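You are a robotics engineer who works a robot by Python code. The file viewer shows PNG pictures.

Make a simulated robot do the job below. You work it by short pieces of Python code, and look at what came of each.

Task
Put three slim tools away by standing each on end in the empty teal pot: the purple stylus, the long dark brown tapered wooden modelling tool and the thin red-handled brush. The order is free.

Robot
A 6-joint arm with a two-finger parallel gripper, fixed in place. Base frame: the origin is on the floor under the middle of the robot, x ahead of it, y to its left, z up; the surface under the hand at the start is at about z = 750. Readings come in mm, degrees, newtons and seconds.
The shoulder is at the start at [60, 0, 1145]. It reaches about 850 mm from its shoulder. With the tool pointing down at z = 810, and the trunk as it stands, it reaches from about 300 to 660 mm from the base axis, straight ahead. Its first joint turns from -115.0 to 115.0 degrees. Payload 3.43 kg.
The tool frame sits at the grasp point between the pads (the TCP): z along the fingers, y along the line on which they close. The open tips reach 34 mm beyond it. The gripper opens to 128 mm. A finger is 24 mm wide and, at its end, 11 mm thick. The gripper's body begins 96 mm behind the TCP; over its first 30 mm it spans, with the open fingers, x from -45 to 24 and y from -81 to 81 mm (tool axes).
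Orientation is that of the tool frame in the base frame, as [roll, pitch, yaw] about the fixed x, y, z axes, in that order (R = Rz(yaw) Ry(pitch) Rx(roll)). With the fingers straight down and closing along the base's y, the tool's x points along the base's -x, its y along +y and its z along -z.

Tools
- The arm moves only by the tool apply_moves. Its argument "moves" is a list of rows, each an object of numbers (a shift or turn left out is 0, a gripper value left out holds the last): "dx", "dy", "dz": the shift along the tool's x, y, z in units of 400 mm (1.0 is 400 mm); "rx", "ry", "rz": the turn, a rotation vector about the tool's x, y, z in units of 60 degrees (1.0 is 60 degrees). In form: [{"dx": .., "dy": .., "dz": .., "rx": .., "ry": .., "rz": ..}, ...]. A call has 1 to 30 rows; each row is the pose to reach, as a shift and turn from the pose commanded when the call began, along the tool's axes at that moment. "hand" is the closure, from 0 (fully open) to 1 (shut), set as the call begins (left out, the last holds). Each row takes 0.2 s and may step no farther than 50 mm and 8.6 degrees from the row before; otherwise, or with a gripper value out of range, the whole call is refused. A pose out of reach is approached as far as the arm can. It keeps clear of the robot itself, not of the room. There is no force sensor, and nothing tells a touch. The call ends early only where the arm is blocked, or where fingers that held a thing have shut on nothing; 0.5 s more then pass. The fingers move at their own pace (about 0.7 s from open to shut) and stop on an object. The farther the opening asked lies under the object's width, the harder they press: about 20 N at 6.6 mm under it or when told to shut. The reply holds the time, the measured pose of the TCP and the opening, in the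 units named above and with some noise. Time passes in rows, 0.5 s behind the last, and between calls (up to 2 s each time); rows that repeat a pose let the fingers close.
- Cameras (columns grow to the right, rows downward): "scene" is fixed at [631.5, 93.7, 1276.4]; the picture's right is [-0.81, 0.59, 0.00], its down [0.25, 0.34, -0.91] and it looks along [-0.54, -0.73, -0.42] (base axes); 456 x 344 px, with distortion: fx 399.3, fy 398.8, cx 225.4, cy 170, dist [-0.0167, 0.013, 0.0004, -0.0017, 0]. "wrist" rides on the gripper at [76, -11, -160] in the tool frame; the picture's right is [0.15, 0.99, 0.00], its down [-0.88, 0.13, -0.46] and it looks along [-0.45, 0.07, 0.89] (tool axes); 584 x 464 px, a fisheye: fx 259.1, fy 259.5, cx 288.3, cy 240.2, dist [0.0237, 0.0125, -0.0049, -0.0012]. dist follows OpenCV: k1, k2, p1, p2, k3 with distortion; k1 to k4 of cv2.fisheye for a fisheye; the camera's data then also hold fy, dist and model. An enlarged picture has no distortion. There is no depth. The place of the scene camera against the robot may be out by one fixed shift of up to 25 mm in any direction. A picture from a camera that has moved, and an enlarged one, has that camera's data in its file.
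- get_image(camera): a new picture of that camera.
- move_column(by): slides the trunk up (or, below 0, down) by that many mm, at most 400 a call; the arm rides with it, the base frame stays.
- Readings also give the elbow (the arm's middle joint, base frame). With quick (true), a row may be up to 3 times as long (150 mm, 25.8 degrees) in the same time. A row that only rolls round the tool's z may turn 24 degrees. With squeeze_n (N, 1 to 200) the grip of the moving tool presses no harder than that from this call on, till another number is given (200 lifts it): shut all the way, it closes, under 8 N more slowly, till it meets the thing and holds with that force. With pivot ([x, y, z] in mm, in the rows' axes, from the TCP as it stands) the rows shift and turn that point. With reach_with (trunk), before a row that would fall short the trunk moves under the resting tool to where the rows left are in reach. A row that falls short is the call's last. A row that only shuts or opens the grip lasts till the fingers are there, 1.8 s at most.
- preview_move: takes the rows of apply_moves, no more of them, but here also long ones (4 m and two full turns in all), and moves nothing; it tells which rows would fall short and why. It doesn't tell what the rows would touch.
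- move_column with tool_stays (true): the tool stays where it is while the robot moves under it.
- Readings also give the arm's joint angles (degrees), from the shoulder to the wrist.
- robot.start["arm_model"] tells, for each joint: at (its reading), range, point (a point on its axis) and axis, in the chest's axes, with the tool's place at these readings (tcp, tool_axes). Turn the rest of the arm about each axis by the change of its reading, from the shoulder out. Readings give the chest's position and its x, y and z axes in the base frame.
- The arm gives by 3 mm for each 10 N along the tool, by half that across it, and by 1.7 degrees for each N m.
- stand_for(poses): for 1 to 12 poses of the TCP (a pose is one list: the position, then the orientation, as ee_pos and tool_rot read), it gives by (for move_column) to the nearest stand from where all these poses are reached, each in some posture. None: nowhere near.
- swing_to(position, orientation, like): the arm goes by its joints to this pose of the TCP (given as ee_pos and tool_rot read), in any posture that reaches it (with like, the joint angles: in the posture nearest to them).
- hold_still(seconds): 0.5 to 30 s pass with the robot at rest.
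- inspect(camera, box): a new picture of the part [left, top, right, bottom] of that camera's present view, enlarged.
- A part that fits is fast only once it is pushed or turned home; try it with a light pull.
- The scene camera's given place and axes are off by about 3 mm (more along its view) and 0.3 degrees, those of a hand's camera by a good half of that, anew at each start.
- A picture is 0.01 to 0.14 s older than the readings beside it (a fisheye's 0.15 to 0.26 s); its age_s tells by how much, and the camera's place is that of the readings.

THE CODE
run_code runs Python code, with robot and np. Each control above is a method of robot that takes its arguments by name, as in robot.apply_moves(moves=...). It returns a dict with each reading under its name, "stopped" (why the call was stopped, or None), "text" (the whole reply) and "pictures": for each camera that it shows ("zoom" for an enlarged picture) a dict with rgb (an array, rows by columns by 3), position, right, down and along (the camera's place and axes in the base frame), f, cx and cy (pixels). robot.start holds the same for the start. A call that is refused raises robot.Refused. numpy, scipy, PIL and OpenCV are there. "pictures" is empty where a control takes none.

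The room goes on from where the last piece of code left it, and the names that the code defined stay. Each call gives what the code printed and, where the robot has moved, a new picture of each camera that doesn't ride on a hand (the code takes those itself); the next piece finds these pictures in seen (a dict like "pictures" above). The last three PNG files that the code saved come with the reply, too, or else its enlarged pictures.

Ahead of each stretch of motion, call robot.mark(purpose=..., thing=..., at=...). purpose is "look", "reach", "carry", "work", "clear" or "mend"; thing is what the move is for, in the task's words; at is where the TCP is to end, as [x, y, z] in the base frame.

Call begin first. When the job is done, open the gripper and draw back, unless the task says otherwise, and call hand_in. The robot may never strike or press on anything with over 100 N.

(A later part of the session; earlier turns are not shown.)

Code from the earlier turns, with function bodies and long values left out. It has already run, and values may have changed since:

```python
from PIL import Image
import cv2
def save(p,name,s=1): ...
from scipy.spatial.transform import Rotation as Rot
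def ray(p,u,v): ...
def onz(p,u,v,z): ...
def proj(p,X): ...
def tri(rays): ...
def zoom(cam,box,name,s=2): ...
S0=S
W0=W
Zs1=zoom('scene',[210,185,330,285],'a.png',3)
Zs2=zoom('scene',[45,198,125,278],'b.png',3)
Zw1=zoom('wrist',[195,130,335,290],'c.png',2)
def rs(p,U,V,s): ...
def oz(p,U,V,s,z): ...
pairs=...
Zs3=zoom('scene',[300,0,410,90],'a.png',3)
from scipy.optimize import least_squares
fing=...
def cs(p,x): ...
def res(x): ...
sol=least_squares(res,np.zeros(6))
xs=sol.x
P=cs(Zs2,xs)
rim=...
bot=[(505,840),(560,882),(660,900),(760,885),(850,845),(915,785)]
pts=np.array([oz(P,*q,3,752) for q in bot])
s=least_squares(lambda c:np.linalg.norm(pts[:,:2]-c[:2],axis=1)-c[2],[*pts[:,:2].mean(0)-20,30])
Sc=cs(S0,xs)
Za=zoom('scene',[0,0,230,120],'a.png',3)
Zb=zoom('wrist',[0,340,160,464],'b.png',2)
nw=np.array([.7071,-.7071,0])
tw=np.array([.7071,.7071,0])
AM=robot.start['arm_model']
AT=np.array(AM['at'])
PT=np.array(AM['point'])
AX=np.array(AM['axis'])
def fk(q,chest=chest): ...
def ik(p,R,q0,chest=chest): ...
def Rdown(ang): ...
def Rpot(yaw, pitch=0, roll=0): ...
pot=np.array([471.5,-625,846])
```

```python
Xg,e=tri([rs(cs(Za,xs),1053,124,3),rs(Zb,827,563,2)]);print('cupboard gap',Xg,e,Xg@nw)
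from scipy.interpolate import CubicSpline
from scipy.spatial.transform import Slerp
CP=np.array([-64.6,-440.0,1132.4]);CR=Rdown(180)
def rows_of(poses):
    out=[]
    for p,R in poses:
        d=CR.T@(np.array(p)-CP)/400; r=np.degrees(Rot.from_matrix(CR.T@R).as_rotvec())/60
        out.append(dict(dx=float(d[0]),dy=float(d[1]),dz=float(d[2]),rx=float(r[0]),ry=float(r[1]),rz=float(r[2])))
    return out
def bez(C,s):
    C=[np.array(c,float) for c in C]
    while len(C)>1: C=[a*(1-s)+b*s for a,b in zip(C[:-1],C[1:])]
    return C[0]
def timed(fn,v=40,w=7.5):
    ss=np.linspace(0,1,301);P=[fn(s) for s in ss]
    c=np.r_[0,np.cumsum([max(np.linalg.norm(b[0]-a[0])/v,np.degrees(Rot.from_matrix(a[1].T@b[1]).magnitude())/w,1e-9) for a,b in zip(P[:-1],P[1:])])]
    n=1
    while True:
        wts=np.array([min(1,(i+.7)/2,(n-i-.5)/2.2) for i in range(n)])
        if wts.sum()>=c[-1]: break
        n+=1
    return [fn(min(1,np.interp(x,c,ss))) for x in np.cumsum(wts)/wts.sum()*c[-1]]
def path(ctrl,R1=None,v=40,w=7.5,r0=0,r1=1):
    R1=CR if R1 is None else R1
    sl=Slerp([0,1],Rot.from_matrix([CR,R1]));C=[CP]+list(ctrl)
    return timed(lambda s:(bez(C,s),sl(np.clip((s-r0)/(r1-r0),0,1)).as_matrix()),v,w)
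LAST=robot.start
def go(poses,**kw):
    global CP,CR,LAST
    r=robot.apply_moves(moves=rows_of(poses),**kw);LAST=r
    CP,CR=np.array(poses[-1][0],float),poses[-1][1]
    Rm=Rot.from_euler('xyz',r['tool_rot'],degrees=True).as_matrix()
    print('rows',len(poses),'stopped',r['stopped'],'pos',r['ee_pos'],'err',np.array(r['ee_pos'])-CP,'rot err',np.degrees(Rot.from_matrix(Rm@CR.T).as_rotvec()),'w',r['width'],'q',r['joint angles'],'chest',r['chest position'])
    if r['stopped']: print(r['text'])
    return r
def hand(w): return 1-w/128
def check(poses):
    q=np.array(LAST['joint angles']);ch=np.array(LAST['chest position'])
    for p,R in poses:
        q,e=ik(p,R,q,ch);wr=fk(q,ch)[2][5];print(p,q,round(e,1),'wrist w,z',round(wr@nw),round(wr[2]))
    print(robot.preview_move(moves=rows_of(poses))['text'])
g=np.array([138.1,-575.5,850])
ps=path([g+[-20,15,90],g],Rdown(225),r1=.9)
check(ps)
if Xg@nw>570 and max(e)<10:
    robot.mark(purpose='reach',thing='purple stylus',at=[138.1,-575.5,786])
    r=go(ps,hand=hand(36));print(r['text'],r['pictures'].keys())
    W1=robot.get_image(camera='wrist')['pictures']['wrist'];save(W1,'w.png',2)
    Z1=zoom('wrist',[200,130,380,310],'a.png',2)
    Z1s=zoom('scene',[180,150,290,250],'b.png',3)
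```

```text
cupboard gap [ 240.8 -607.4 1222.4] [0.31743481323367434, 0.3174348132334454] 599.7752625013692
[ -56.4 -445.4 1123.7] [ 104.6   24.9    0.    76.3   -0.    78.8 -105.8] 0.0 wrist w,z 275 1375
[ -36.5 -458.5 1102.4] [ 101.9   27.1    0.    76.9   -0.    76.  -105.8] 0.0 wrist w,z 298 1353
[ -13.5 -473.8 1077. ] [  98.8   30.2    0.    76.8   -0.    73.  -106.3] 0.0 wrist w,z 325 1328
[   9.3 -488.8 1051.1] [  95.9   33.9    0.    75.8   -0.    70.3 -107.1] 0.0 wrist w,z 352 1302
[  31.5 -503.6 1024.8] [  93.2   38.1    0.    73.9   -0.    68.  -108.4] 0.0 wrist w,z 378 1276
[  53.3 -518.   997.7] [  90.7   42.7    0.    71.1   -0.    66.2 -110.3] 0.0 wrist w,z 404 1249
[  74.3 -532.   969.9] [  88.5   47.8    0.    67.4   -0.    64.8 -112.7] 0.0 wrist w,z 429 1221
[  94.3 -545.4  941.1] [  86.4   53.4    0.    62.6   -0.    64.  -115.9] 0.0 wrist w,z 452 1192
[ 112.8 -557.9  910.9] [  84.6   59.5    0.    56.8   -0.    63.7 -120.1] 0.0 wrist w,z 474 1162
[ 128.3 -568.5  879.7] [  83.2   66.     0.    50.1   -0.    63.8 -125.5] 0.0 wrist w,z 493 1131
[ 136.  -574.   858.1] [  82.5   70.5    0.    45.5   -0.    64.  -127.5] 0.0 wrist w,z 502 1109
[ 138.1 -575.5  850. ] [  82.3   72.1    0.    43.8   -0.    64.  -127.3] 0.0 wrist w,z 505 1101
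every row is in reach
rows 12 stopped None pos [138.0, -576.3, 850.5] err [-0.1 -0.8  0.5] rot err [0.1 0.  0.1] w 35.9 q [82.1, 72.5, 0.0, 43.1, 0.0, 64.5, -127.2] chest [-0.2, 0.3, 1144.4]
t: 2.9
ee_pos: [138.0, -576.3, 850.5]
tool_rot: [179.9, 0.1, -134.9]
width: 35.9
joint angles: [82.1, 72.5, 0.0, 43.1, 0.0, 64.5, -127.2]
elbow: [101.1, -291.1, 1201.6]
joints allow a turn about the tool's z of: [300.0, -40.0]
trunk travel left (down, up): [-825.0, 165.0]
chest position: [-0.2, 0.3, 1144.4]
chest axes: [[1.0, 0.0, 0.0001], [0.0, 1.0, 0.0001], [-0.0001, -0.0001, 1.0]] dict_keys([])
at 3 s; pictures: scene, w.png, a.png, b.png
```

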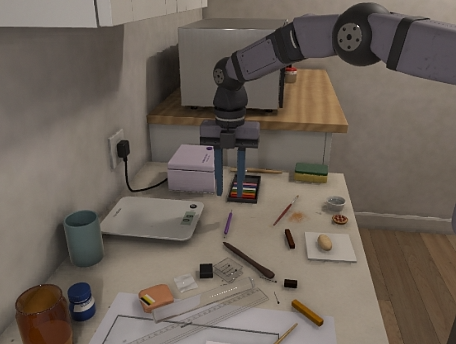

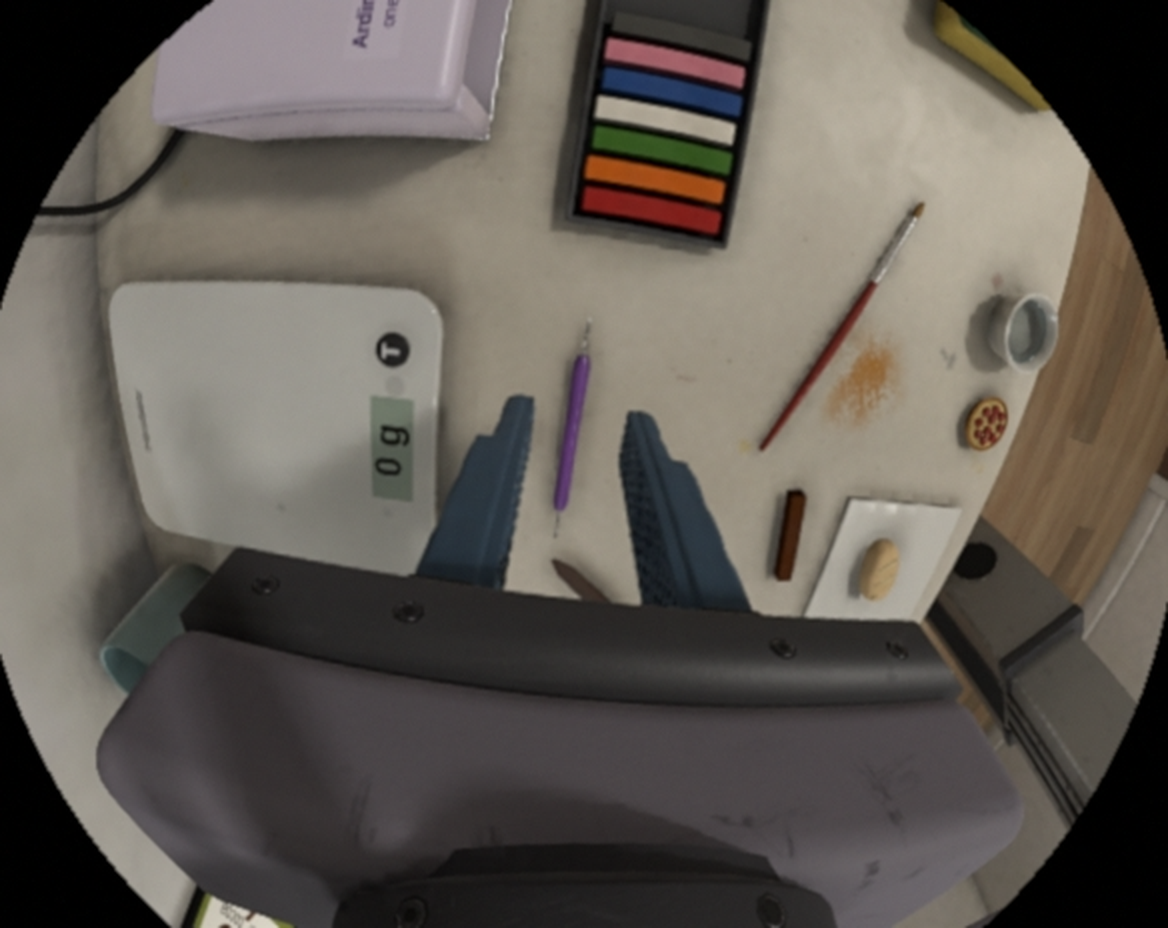

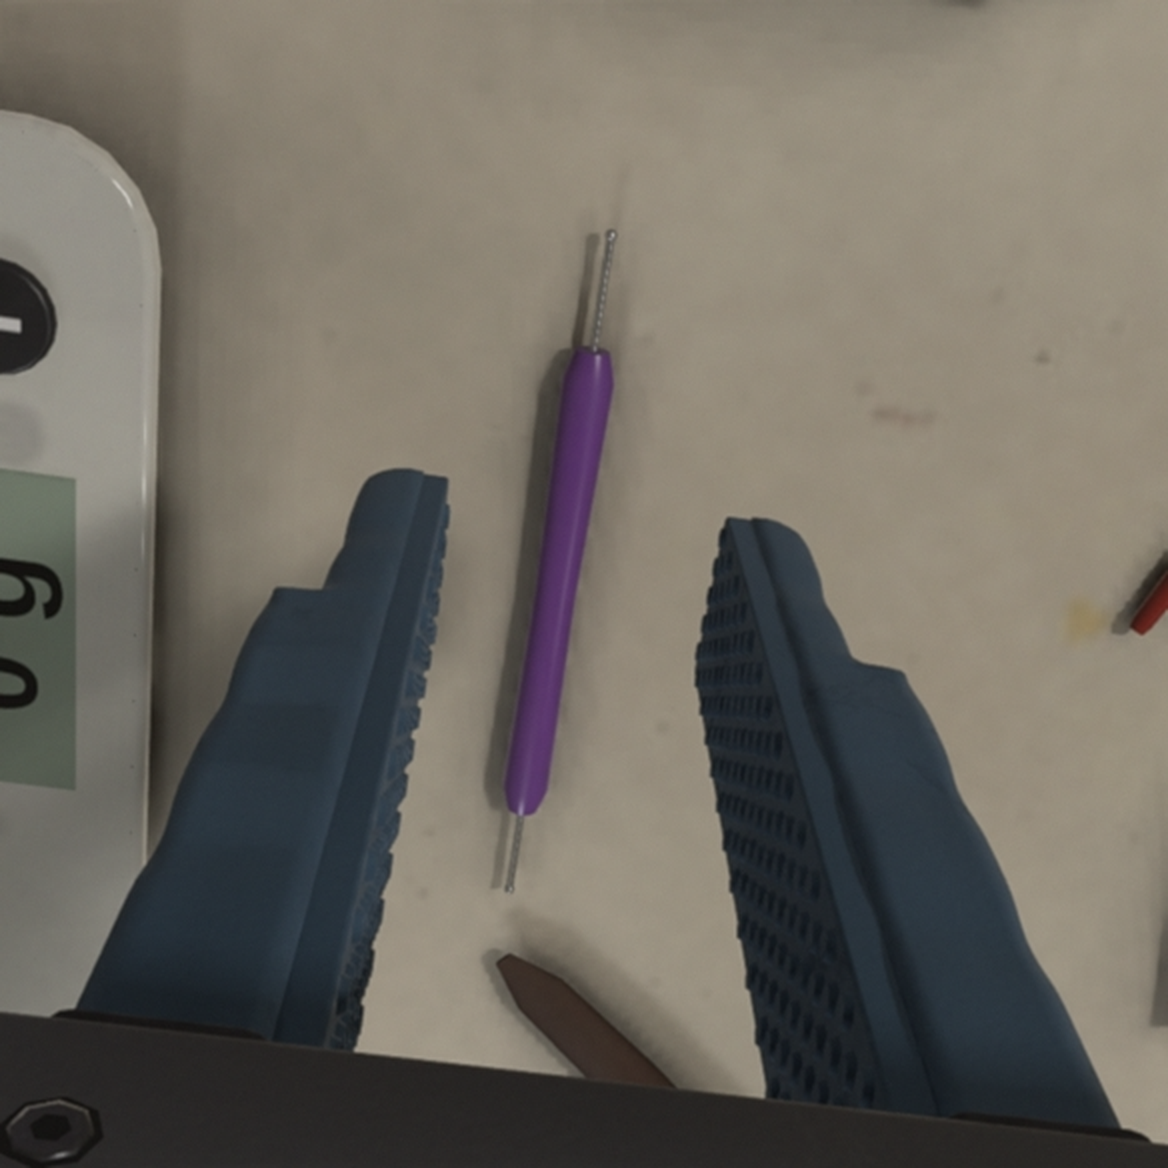

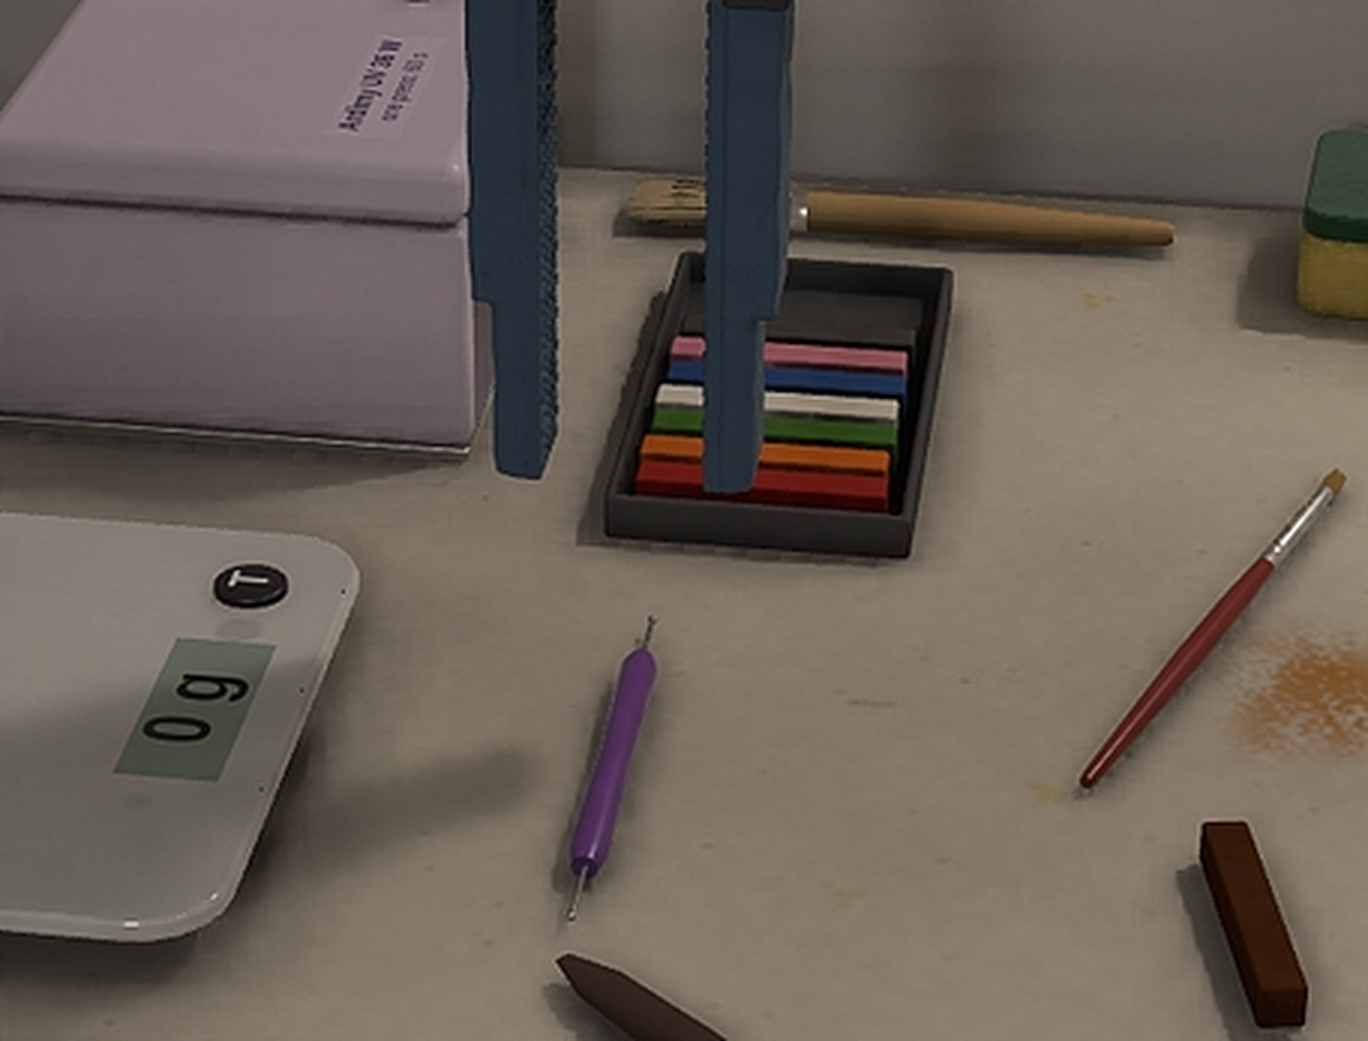

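```python
def meas(r): return np.array(r['ee_pos']),Rot.from_euler('xyz',r['tool_rot'],degrees=True).as_matrix()
rr=[robot.get_image(camera='wrist') for i in range(6)]
print(rr[0].keys()); print([r['pictures']['wrist']['position'] for r in rr], Z1['position'])
p1,R1=meas(LAST); p1=(p1*2+CP)/3; R1=CR.copy(); R0=Rdown(180)
def cw(p,x,Rt):
    y=np.r_[Rt@x[:3],Rt@x[3:6]]; return cs(p,y)
w1={'st_a':(611,234),'st_b':(509,888),'wood_tip':(502,958),'spot':(1042,357),'br_end':(1137,631)}
fw=[((12,-18,34),(447,477)),((12,18,34),(726,517)),((-12,18,34),(696,665))]
fs=[((-12,-18,34),(543,478)),((-12,18,34),(703,491)),((12,-18,34),(558,438))]
def res2(x,show=False):
    a,b=x[:6],x[6:];r=[]
    for X,uv in fing:
        o,d=rs(cs(Zs3,a),*uv,3); r+=list(np.cross(np.array(X)-o,d)/1.0)
    for X,uv in fs:
        o,d=rs(cs(Z1s,a),*uv,3); r+=list(np.cross(p1+R1@X-o,d)/.7)
    for X,uv in fw:
        o,d=rs(cw(Z1,b,R1),*uv,2); r+=list(np.cross(p1+R1@X-o,d)/.7)
    for k,(s_,w_) in pairs.items():
        ry=[rs(cs(Zs1,a),*s_,3),rs(cw(Zw1,b,R0),*w_,2)]
        if k in w1: ry.append(rs(cw(Z1,b,R1),*w1[k],2))
        X,e=tri(ry)
        for o,d in ry: r+=list(np.cross(X-o,d)/.8)
        if show: print(k,X,np.round(e,1))
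    r+=list(a[:3]/15)+list(a[3:]/0.3)+list(b[:3]/1.8)+list(b[3:]/.18)
    return r
sol=least_squares(res2,np.r_[xs,np.zeros(6)]);print(np.round(sol.x,2).tolist(),np.round(sol.fun[:33],1));res2(sol.x,True)
xs,xw=sol.x[:6],sol.x[6:]
Zc=cw(Z1,xw,R1)
for q in [(611,234),(594,352),(567,378),(613,384),(524,812),(509,888)]: print(q,R1.T@(oz(Zc,*q,2,755)-p1))
Z1b=zoom('wrist',[30,260,130,360],'a.png',2)
```

```text
dict_keys(['stopped', 'text', 'taken', 'pictures'])
[array([  92.4, -638. , 1009.6]), array([  92.4, -638. , 1009.6]), array([  92.4, -638. , 1009.6]), array([  92.4, -638. , 1009.6]), array([  92.4, -638. , 1009.6]), array([  92.4, -638. , 1009.6])] [  92.4 -638.  1009.6]
[11.59, -1.05, -12.14, -0.01, 0.03, 0.0, -0.35, 0.05, -0.6, 0.03, 0.12, 0.15] [ 0.2 -0.3  0.6  0.  -0.   0.   0.1  0.  -0.7 -0.1  0.1  0.4  0.   0.1
 -0.6 -1.   0.5  0.3 -0.4  0.6 -0.4  1.2 -1.3  0.7 -0.4 -1.4 -0.4  1.1
 -0.1  0.1 -0.8  1.6  0.5]
br_tip [ -77.6 -555.9  754.4] [0.3 0.3]
br_fer [ -27.3 -532.   755.2] [0.3 0.3]
br_end [  76.6 -485.7  753.3] [0.3 0.1 0.2]
st_a [ 112.8 -600.7  754.4] [0.1 0.2 0.2]
st_b [ 203.1 -511.   754.5] [0.3 0.3 0.2]
wood_tip [ 214.7 -498.3  754.7] [0.3 0.5 0.4]
pin [ 207.4 -336.4  752.5] [0. 0.]
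tile [  41.8 -420.1  755.5] [0.1 0.1]
spot [  65.6 -539.6  750.1] [0.2 0.1 0.3]
spot2 [  15.8 -424.8  750.3] [0. 0.]
spot3 [  -3.8 -572.5  749.8] [0.1 0.1]
spot4 [ 148.4 -393.1  750.5] [0.1 0.1]
(611, 234) [35.5  0.5 95.3]
(594, 352) [16.3  0.7 95.3]
(567, 378) [11.3 -3.2 95.3]
(613, 384) [11.4  4.7 95.3]
(524, 812) [-73.7   0.6  95.3]
(509, 888) [-91.5  -0.   95.3]
at 3 s; pictures: a.png
```

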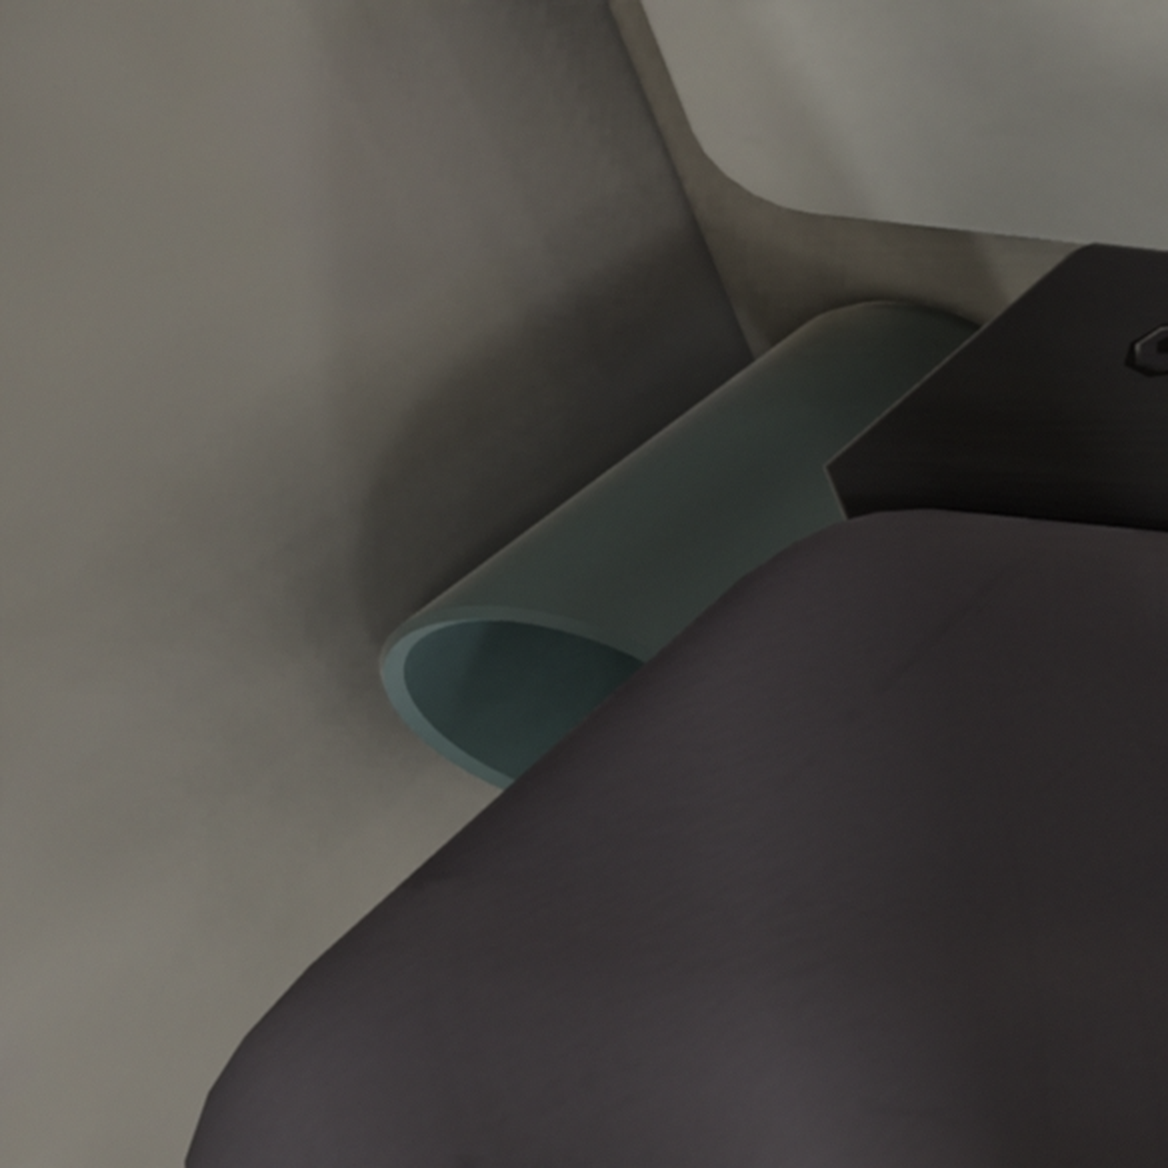

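```python
rimw=[(640,661),(570,632),(490,619),(440,626),(410,648),(405,680),(422,714),(460,747),(510,776)]
obs=[rs(cs(Zs2,xs),*q,3) for q in rim]+[rs(cw(Z1b,xw,R1),*q,2) for q in rimw]
def fitrim(obs):
    f=lambda c:[np.linalg.norm((o+d*(c[2]-o[2])/d[2])[:2]-c[:2])-c[3] for o,d in obs]
    s=least_squares(f,[471,-625,846,30]);print('rim',s.x,np.abs(s.fun).max());return s.x
POT=fitrim(obs)
g=CP+CR@np.array([3,0.5,0]);g[2]=785.2
robot.mark(purpose='reach',thing='purple stylus',at=g.tolist())
go(path([g],v=30))
Z2=zoom('wrist',[230,150,350,290],'a.png',2)
Z2s=zoom('scene',[200,190,260,245],'b.png',2)
```

```text
rim [ 470.8 -626.6  845.7   29.7] 0.9636653218642941
rows 5 stopped None pos [134.5, -578.1, 787.9] err [-1.1 -0.8  2.7] rot err [0.1 0.  0. ] w 35.9 q [82.6, 82.8, 0.0, 34.8, 0.0, 62.5, -127.7] chest [-0.2, 0.5, 1144.4]
at 4 s; pictures: scene, a.png, b.png
```

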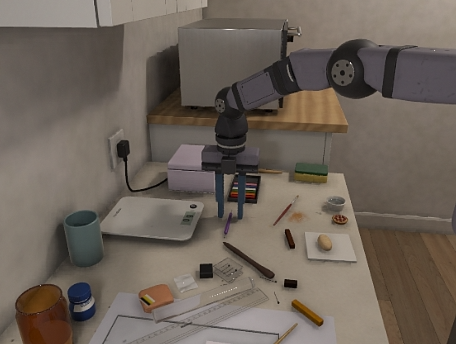

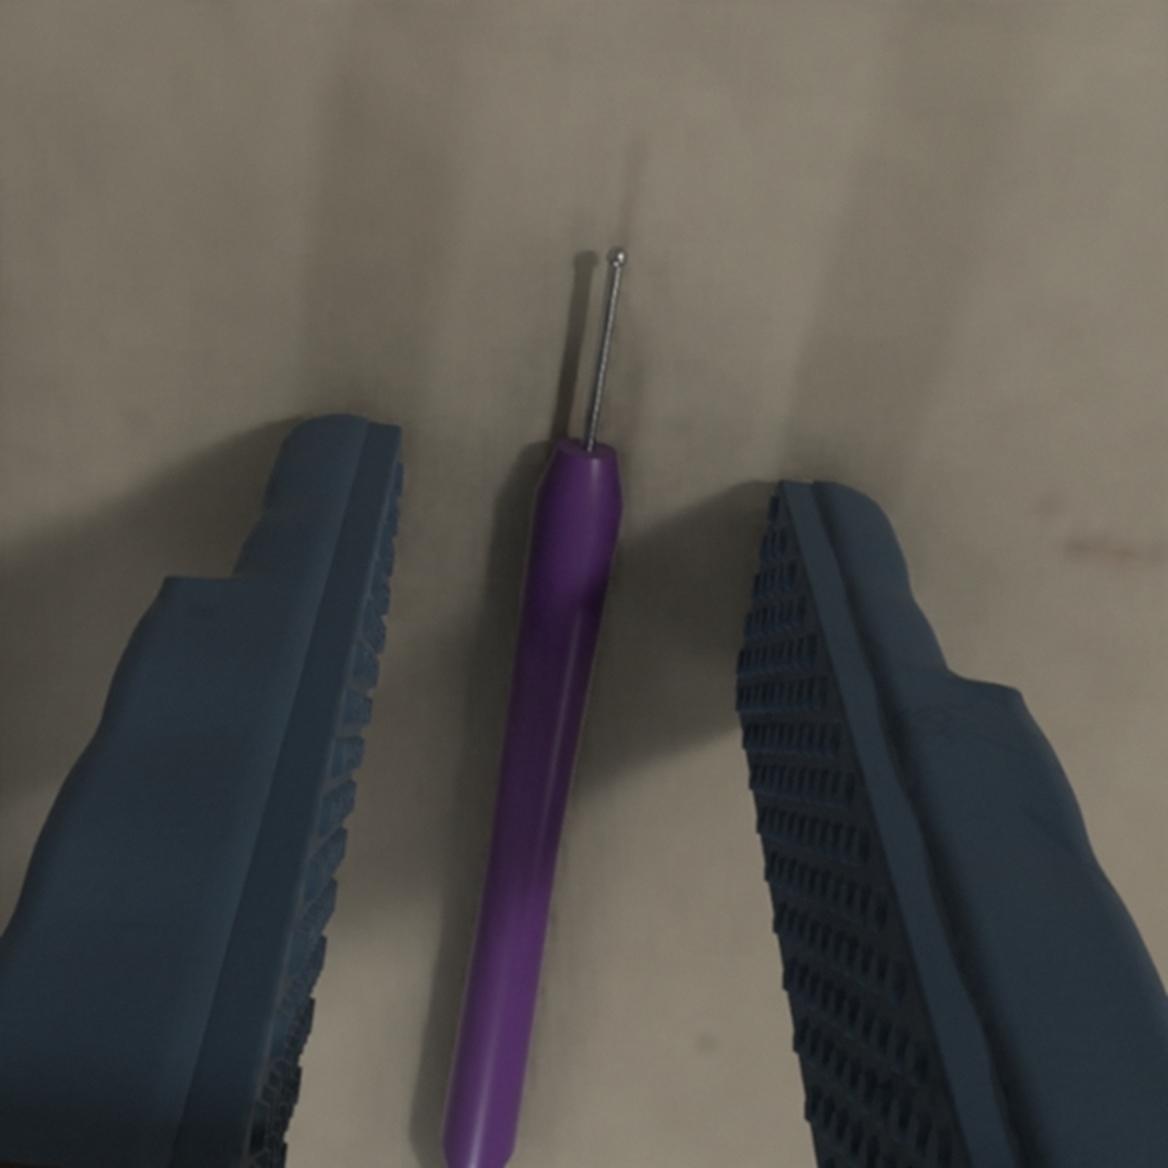

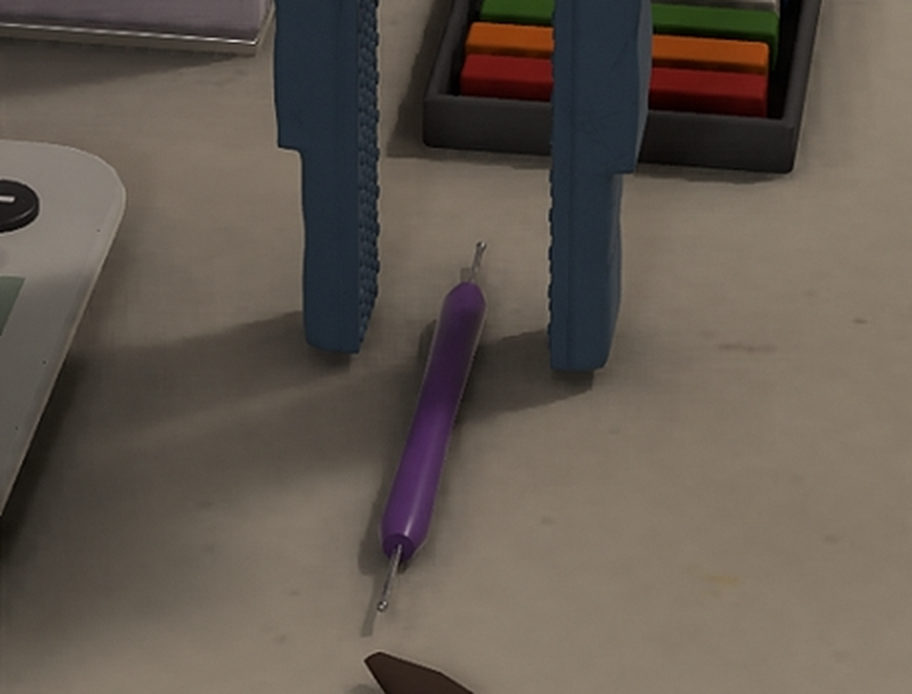

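```python
cam_t=R0.T@(np.array(W0['position'])-np.array([-64.5,-440.1,1132.6]));print(cam_t, R1.T@(np.array(Z1['position'])-p1))
w=robot.get_image(camera='wrist');print(w['text'],w['taken']);w=w['pictures']['wrist']
print(Z2['position'],w['position'],Z1['position'], w['position']-CR@np.array([76,-11,-160]),CP)
for q in [(360,352),(552,368)]:
    o,d=rs(cs(Z2s,xs),*q,2); n=CR[:,0]; X=o+d*((CP+n*(-11)-o)@n)/(d@n); print(X)
for q in [(543,478),(703,491)]:
    o,d=rs(cs(Z1s,xs),*q,3); n=CR[:,0]; X=o+d*((p1+n*(-12)-o)@n)/(d@n); print(X)
```

```text
[  76.6  -10.4 -161. ] [  76.1  -11.5 -159.3]
taken 
[  88.8 -640.9  946.3] [  88.8 -640.9  946.3] [  92.4 -638.  1009.6] [ 134.8 -579.4  786.3] [ 135.6 -577.3  785.2]
[ 155.8 -581.9  754.7]
[ 129.4 -555.5  754.6]
[ 159.4 -580.4  817.2]
[ 133.6 -554.6  816.9]
at 4 s; pictures: none, as the robot has not moved
```

```python
g=CP+[0,0,-2.5]
r=go([(g,CR)])
Z2s=zoom('scene',[200,190,260,245],'b.png',2)
if r['ee_pos'][2]<786.4:
    go([(CP,CR)],hand=1)
    Z2=zoom('wrist',[220,150,360,300],'a.png',2)
    Z3s=zoom('scene',[200,190,260,245],'c.png',2)
```

```text
rows 1 stopped None pos [134.2, -577.5, 782.9] err [-1.4 -0.2  0.2] rot err [0. 0. 0.] w 35.9 q [82.6, 83.3, 0.0, 34.3, 0.0, 62.4, -127.7] chest [-0.1, 0.5, 1144.4]
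rows 1 stopped None pos [135.6, -577.3, 784.9] err [-0.  -0.   2.2] rot err [0. 0. 0.] w 7.8 q [82.6, 82.9, 0.0, 35.1, 0.0, 62.0, -127.6] chest [-0.2, 0.7, 1144.4]
at 6 s; pictures: scene, b.png, a.png, c.png
```

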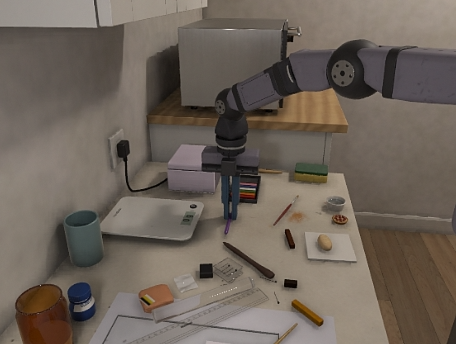

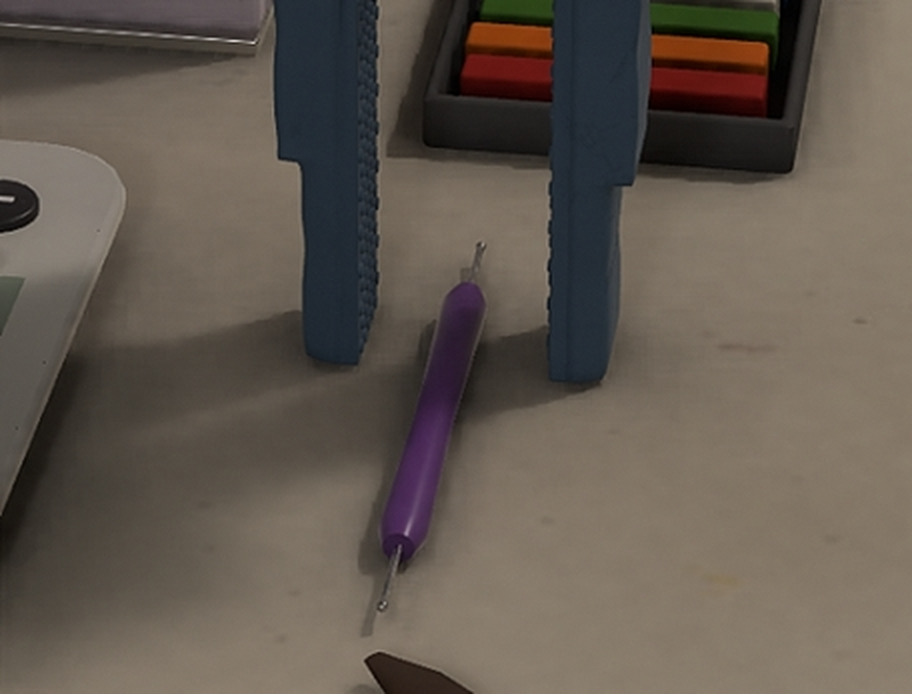

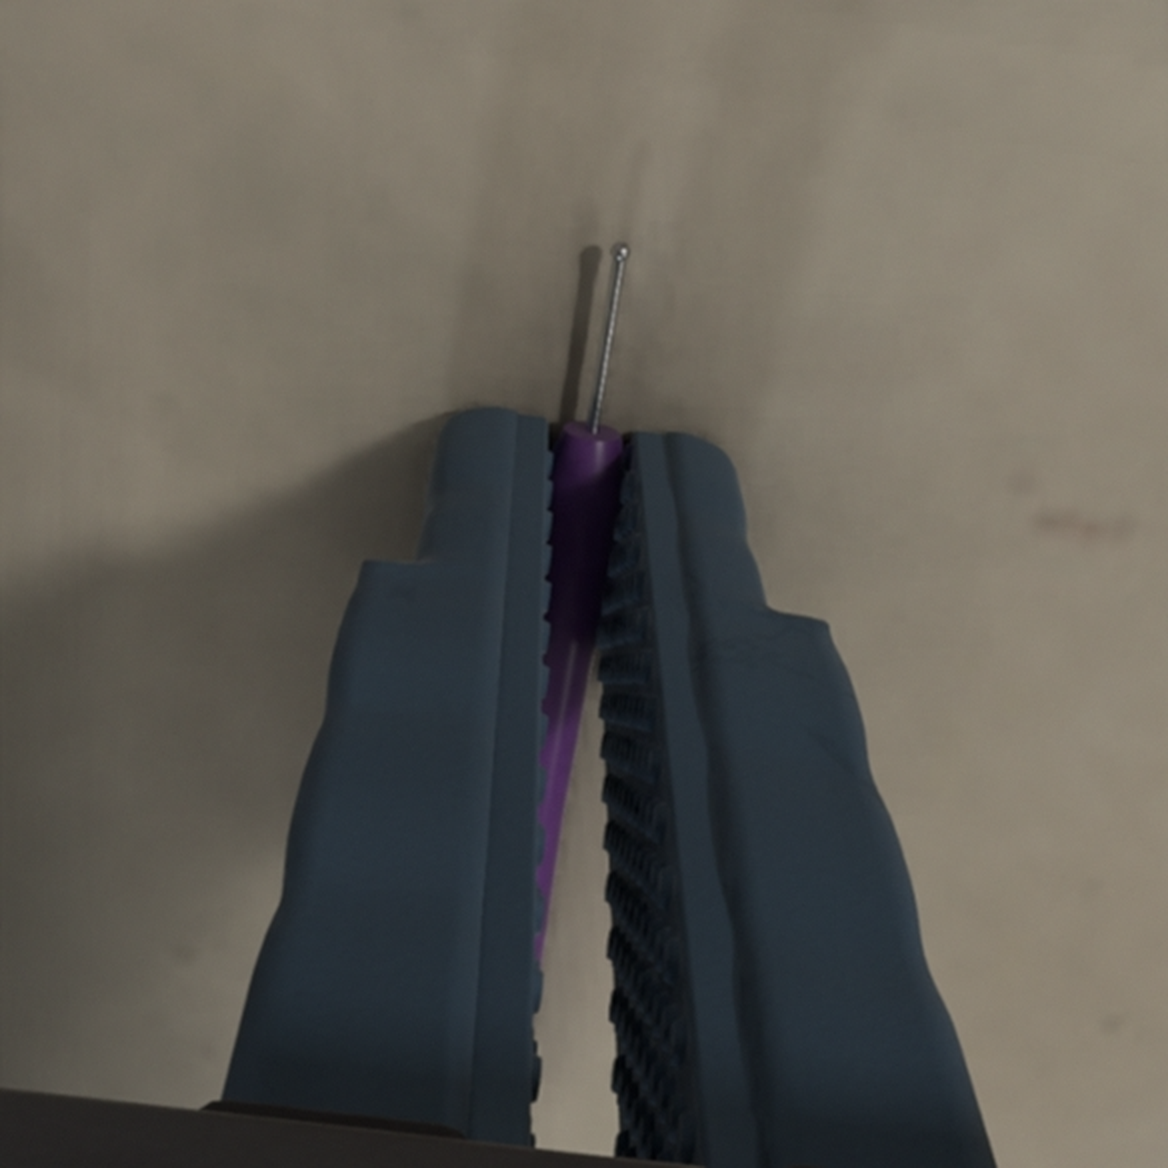

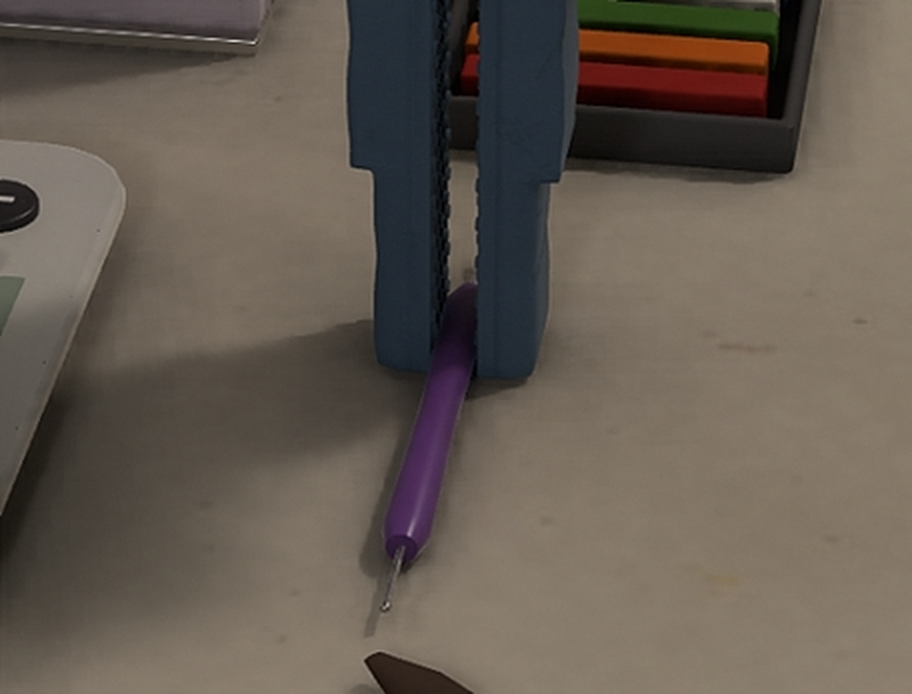

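```python
def potpose(yaw,pitch,roll,Lt,f,l,z):
    R=Rpot(yaw,pitch,roll);fv=np.array([np.cos(np.radians(yaw)),np.sin(np.radians(yaw)),0]);lv=np.cross([0,0,1],fv)
    L=np.r_[POT[:2],z]+f*fv+l*lv
    return L-R@np.array(Lt),R
Ls=[-95,0,30.5]
ph,Rh=potpose(-36,18,0,Ls,-10,0,872)
ps=path([CP+[0,0,130],ph+[-130,95,15],ph],Rh,r0=.08,r1=.97)
check(ps)
for p,R in ps: print(p+R@Ls, round((p+R@[32,0,34])@nw))
```

```text
[ 136.4 -577.1  796.3] [  82.5   80.6    0.    37.3   -0.    62.1 -127.5] 0.0 wrist w,z 504 1047
[ 141.7 -575.8  821.2] [  81.9   73.3    0.    47.4   -0.1   57.2 -129. ] 0.0 wrist w,z 500 1072
[ 149.6 -574.2  840.4] [  81.1   65.1    0.    60.6   -0.1   47.1 -133.5] 0.0 wrist w,z 487 1089
[ 160.4 -572.1  858.4] [  80.1   58.7    0.    70.6    0.4   38.5 -138.2] 0.0 wrist w,z 474 1104
[ 173.8 -569.9  875.3] [  79.    53.6    0.    78.6    1.5   30.7 -143.4] 0.0 wrist w,z 463 1115
[ 189.5 -567.7  891. ] [  77.8   49.4    0.    85.2    3.9   23.4 -149.8] 0.0 wrist w,z 452 1123
[ 207.4 -565.8  905.4] [  76.5   46.1    0.    90.6    8.9   16.6 -158.6] 0.0 wrist w,z 444 1129
[ 227.  -564.3  918.6] [  75.1   43.6    0.    94.9   20.8   10.5 -174.3] 0.0 wrist w,z 437 1132
[ 248.1 -563.5  930.4] [  73.7   42.     0.    98.1   55.1    6.2 -212.6] 0.0 wrist w,z 433 1132
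[ 270.5 -563.6  940.9] [  72.3   41.3    0.   100.2  109.9    7.1 -271.4] 0.0 wrist w,z 431 1129
[ 293.9 -564.7  950. ] [  71.    41.4    0.   101.3  133.    11.6 -298.7] 0.0 wrist w,z 432 1124
[ 317.9 -567.1  957.6] [  69.8   42.3    0.   101.2  140.4   16.8 -310.6] 0.0 wrist w,z 436 1118
[ 342.4 -570.9  963.8] [  68.8   44.1    0.    99.9  142.4   21.8 -317.3] 0.0 wrist w,z 443 1109
[ 367.  -576.5  968.6] [  68.1   46.7    0.    97.2  141.9   26.5 -321.6] 0.0 wrist w,z 453 1098
[ 391.5 -584.   971.8] [  67.5   50.1    0.    93.1  139.6   30.7 -324.5] 0.0 wrist w,z 466 1086
[ 415.6 -593.5  973.5] [  67.2   54.4    0.    87.3  136.    34.3 -326. ] 0.0 wrist w,z 483 1073
[ 438.9 -605.4  973.5] [  67.2   59.6    0.    79.3  131.1   37.3 -326.1] 0.0 wrist w,z 504 1059
[ 455.8 -615.9  972.5] [  66.9   63.9    0.    72.1  127.3   37.9 -324.5] 0.0 wrist w,z 522 1050
[ 463.  -620.9  971.8] [  66.4   65.3    0.    69.2  126.3   36.7 -322.8] 0.0 wrist w,z 531 1049
would fall short: row 9, 10, 11, 12, 13, 14, 15, 16, 17 (row 9: joint 6 at its end (1 is at the shoulder); short by 20.0 mm and 7.0 degrees; another posture of the arm reaches the last pose; with reach_with the robot looks for a place from which the rows are in reach)
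[ 203.5 -509.9  765.8] 504
[ 206.3 -507.3  788.4] 510
[ 208.  -503.1  801.9] 519
[ 212.4 -499.6  814. ] 531
[ 219.5 -497.   824.8] 543
[ 228.9 -495.6  834.4] 558
[ 240.6 -495.6  842.8] 574
[ 254.3 -497.1  850.1] 591
[ 269.9 -500.3  856.4] 609
[ 287.2 -505.3  861.6] 628
[ 306.1 -512.2  866. ] 648
[ 326.2 -521.3  869.4] 668
[ 347.4 -532.4  871.9] 690
[ 369.4 -545.9  873.7] 712
[ 392.1 -561.6  874.6] 734
[ 415.2 -579.8  874.6] 757
[ 438.4 -600.4  873.9] 781
[ 455.5 -615.6  872.7] 799
[ 462.7 -620.7  872. ] 808
at 6 s; pictures: scene
```

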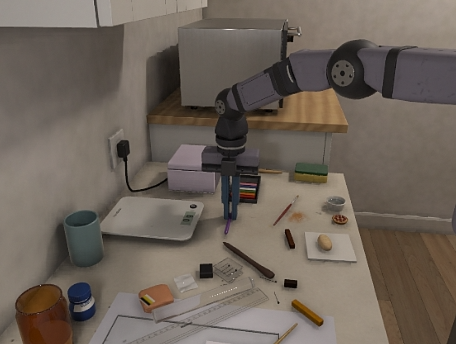

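```python
def epath(ctrl,e0,e1,emid=None,v=40,w=7.5,r0=0,r1=1):
    C=[CP]+list(ctrl);E=[e0]+([emid] if emid is not None else [])+[e1]
    assert np.allclose(Rpot(*e0),CR,atol=1e-3)
    return timed(lambda s:(bez(C,s),Rpot(*bez(E,np.clip((s-r0)/(r1-r0),0,1)))),v,w)
E1=[-72,18,0]
ph,Rh=potpose(*E1,Ls,-10,0,872)
ps=epath([CP+[0,0,130],ph+[-130,35,10],ph],[-135,90,0],E1,[-112,46,0],r0=.06,r1=1,w=7)
check(ps)
for p,R in ps: print(p+R@Ls, round((p+R@[32,0,34])@nw))
Sc=cs(S0,xs)
print('orange jar rim',[oz(Sc,120,897,3,z) for z in (840,870,900)],'blue',oz(Sc,238,865,3,805))
```

```text
[ 136.3 -577.3  796. ] [  82.5   80.8    0.    37.1   -0.    62.2 -127.5] 0.0 wrist w,z 505 1047
[ 141.2 -577.4  819.1] [  80.8   74.     0.    46.3   -3.3   57.5 -126. ] 0.0 wrist w,z 508 1070
[ 150.3 -577.8  840.8] [  78.    67.3    0.    56.2   -9.4   51.1 -122.6] 0.0 wrist w,z 511 1089
[ 163.3 -578.3  861.1] [  74.9   62.2    0.    63.5  -16.3   46.  -118. ] 0.0 wrist w,z 515 1104
[ 179.9 -579.2  880. ] [  71.6   58.2    0.    69.2  -24.2   41.9 -112.3] 0.0 wrist w,z 518 1115
[ 199.7 -580.3  897.2] [  68.3   55.1    0.    73.7  -32.8   38.7 -105.7] 0.0 wrist w,z 521 1123
[ 222.2 -581.8  912.9] [ 64.9  52.9   0.   77.1 -42.3  36.3 -98.3] 0.0 wrist w,z 524 1127
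[ 247.1 -583.7  926.8] [ 61.6  51.5   0.   79.7 -52.3  34.7 -90.4] 0.0 wrist w,z 526 1129
[ 273.7 -586.1  939. ] [ 58.6  50.9   0.   81.4 -62.7  33.6 -82.3] 0.0 wrist w,z 528 1127
[ 301.7 -588.9  949.3] [ 55.9  50.9   0.   82.3 -73.3  33.  -74.2] 0.0 wrist w,z 530 1122
[ 330.5 -592.3  957.8] [ 53.5  51.6   0.   82.6 -84.   32.7 -66.2] 0.0 wrist w,z 533 1115
[ 359.7 -596.2  964.5] [ 51.7  52.9   0.   82.2 -94.9  32.7 -58.3] 0.0 wrist w,z 535 1106
[ 388.7 -600.7  969.1] [  50.3   54.8    0.    81.1 -106.1   32.9  -50.5] 0.0 wrist w,z 539 1094
[ 417.1 -605.8  971.9] [  49.5   57.2    0.    79.3 -117.4   33.3  -42.7] 0.0 wrist w,z 543 1080
[ 444.4 -611.6  972.7] [  49.3   60.2    0.    76.6 -128.9   33.7  -35. ] 0.0 wrist w,z 548 1065
[ 462.1 -615.9  972.2] [  49.4   62.6    0.    74.2 -136.9   34.1  -29.6] 0.0 wrist w,z 553 1053
[ 467.8 -617.4  971.8] [  49.5   63.4    0.    73.3 -139.6   34.2  -27.9] 0.0 wrist w,z 555 1049
every row is in reach
[ 203.5 -510.1  765.5] 505
[ 204.7 -509.6  782.8] 509
[ 207.2 -509.6  795.4] 518
[ 213.1 -510.8  807.1] 530
[ 222.2 -513.4  818. ] 546
[ 234.5 -517.3  828.2] 564
[ 249.7 -522.6  837.4] 584
[ 267.6 -529.3  845.8] 606
[ 288.  -537.3  853.1] 630
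[ 310.6 -546.5  859.5] 655
[ 334.9 -556.8  864.7] 681
[ 360.8 -568.   868.8] 707
[ 387.7 -579.9  871.6] 733
[ 415.2 -592.4  873.1] 759
[ 442.9 -605.2  873.2] 783
[ 461.6 -614.1  872.4] 800
[ 467.7 -617.1  872. ] 805
orange jar rim [array([ 593. , -444.3,  840. ]), array([ 596.5, -406.4,  870. ]), array([ 600.1, -368.4,  900. ])] blue [ 529.2 -476.3  805. ]
at 6 s; pictures: scene
```

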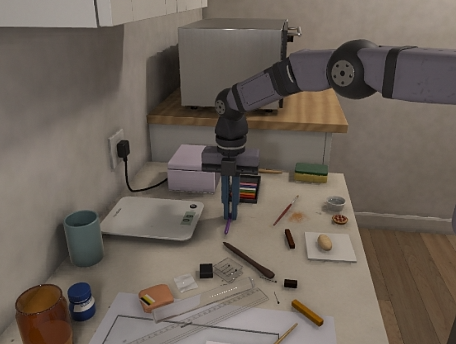

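```python
pf,Rf=potpose(*E1,Ls,-21,0,763)
robot.mark(purpose='carry',thing='purple stylus',at=pf.tolist())
go(ps)
def wz(box,name=None,s=2):
    p=robot.inspect(camera='wrist',box=box)['pictures']['zoom']; return cw(p,xw,CR)
def sz(box): return cs(robot.inspect(camera='scene',box=box)['pictures']['zoom'],xs)
def draw(p,name,s,pts=(),ring=True):
    im=np.array(Image.fromarray(p['rgb']).resize((p['rgb'].shape[1]*s,p['rgb'].shape[0]*s),Image.LANCZOS))
    im=(255*(im/255.)**.75).astype(np.uint8)
    if ring:
        for a in np.radians(np.arange(0,360,20)):
            u,v=(proj(p,POT[:3]+POT[3]*np.array([np.cos(a),np.sin(a),0]))[0]+.5)*s-.5; cv2.circle(im,(int(round(u)),int(round(v))),2,(255,255,0),-1)
    for X in pts:
        u,v=(proj(p,X)[0]+.5)*s-.5; cv2.circle(im,(int(round(u)),int(round(v))),9,(255,0,0),1)
    Image.fromarray(im).save(name)
pts=[CP+CR@Ls,CP+CR@[32,0,30.5]]
Z4=wz([200,150,380,330]);draw(Z4,'a.png',2,pts)
Z4s=sz([20,130,150,270]);draw(Z4s,'b.png',3,pts)
```

```text
rows 17 stopped None pos [468.4, -617.3, 971.0] err [ 0.6  0.1 -0.8] rot err [0.  0.  0.4] w 7.8 q [49.5, 63.4, 0.0, 73.6, -140.1, 34.3, -27.5] chest [-0.0, 0.5, 1144.4]
at 10 s; pictures: scene, a.png, b.png
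```

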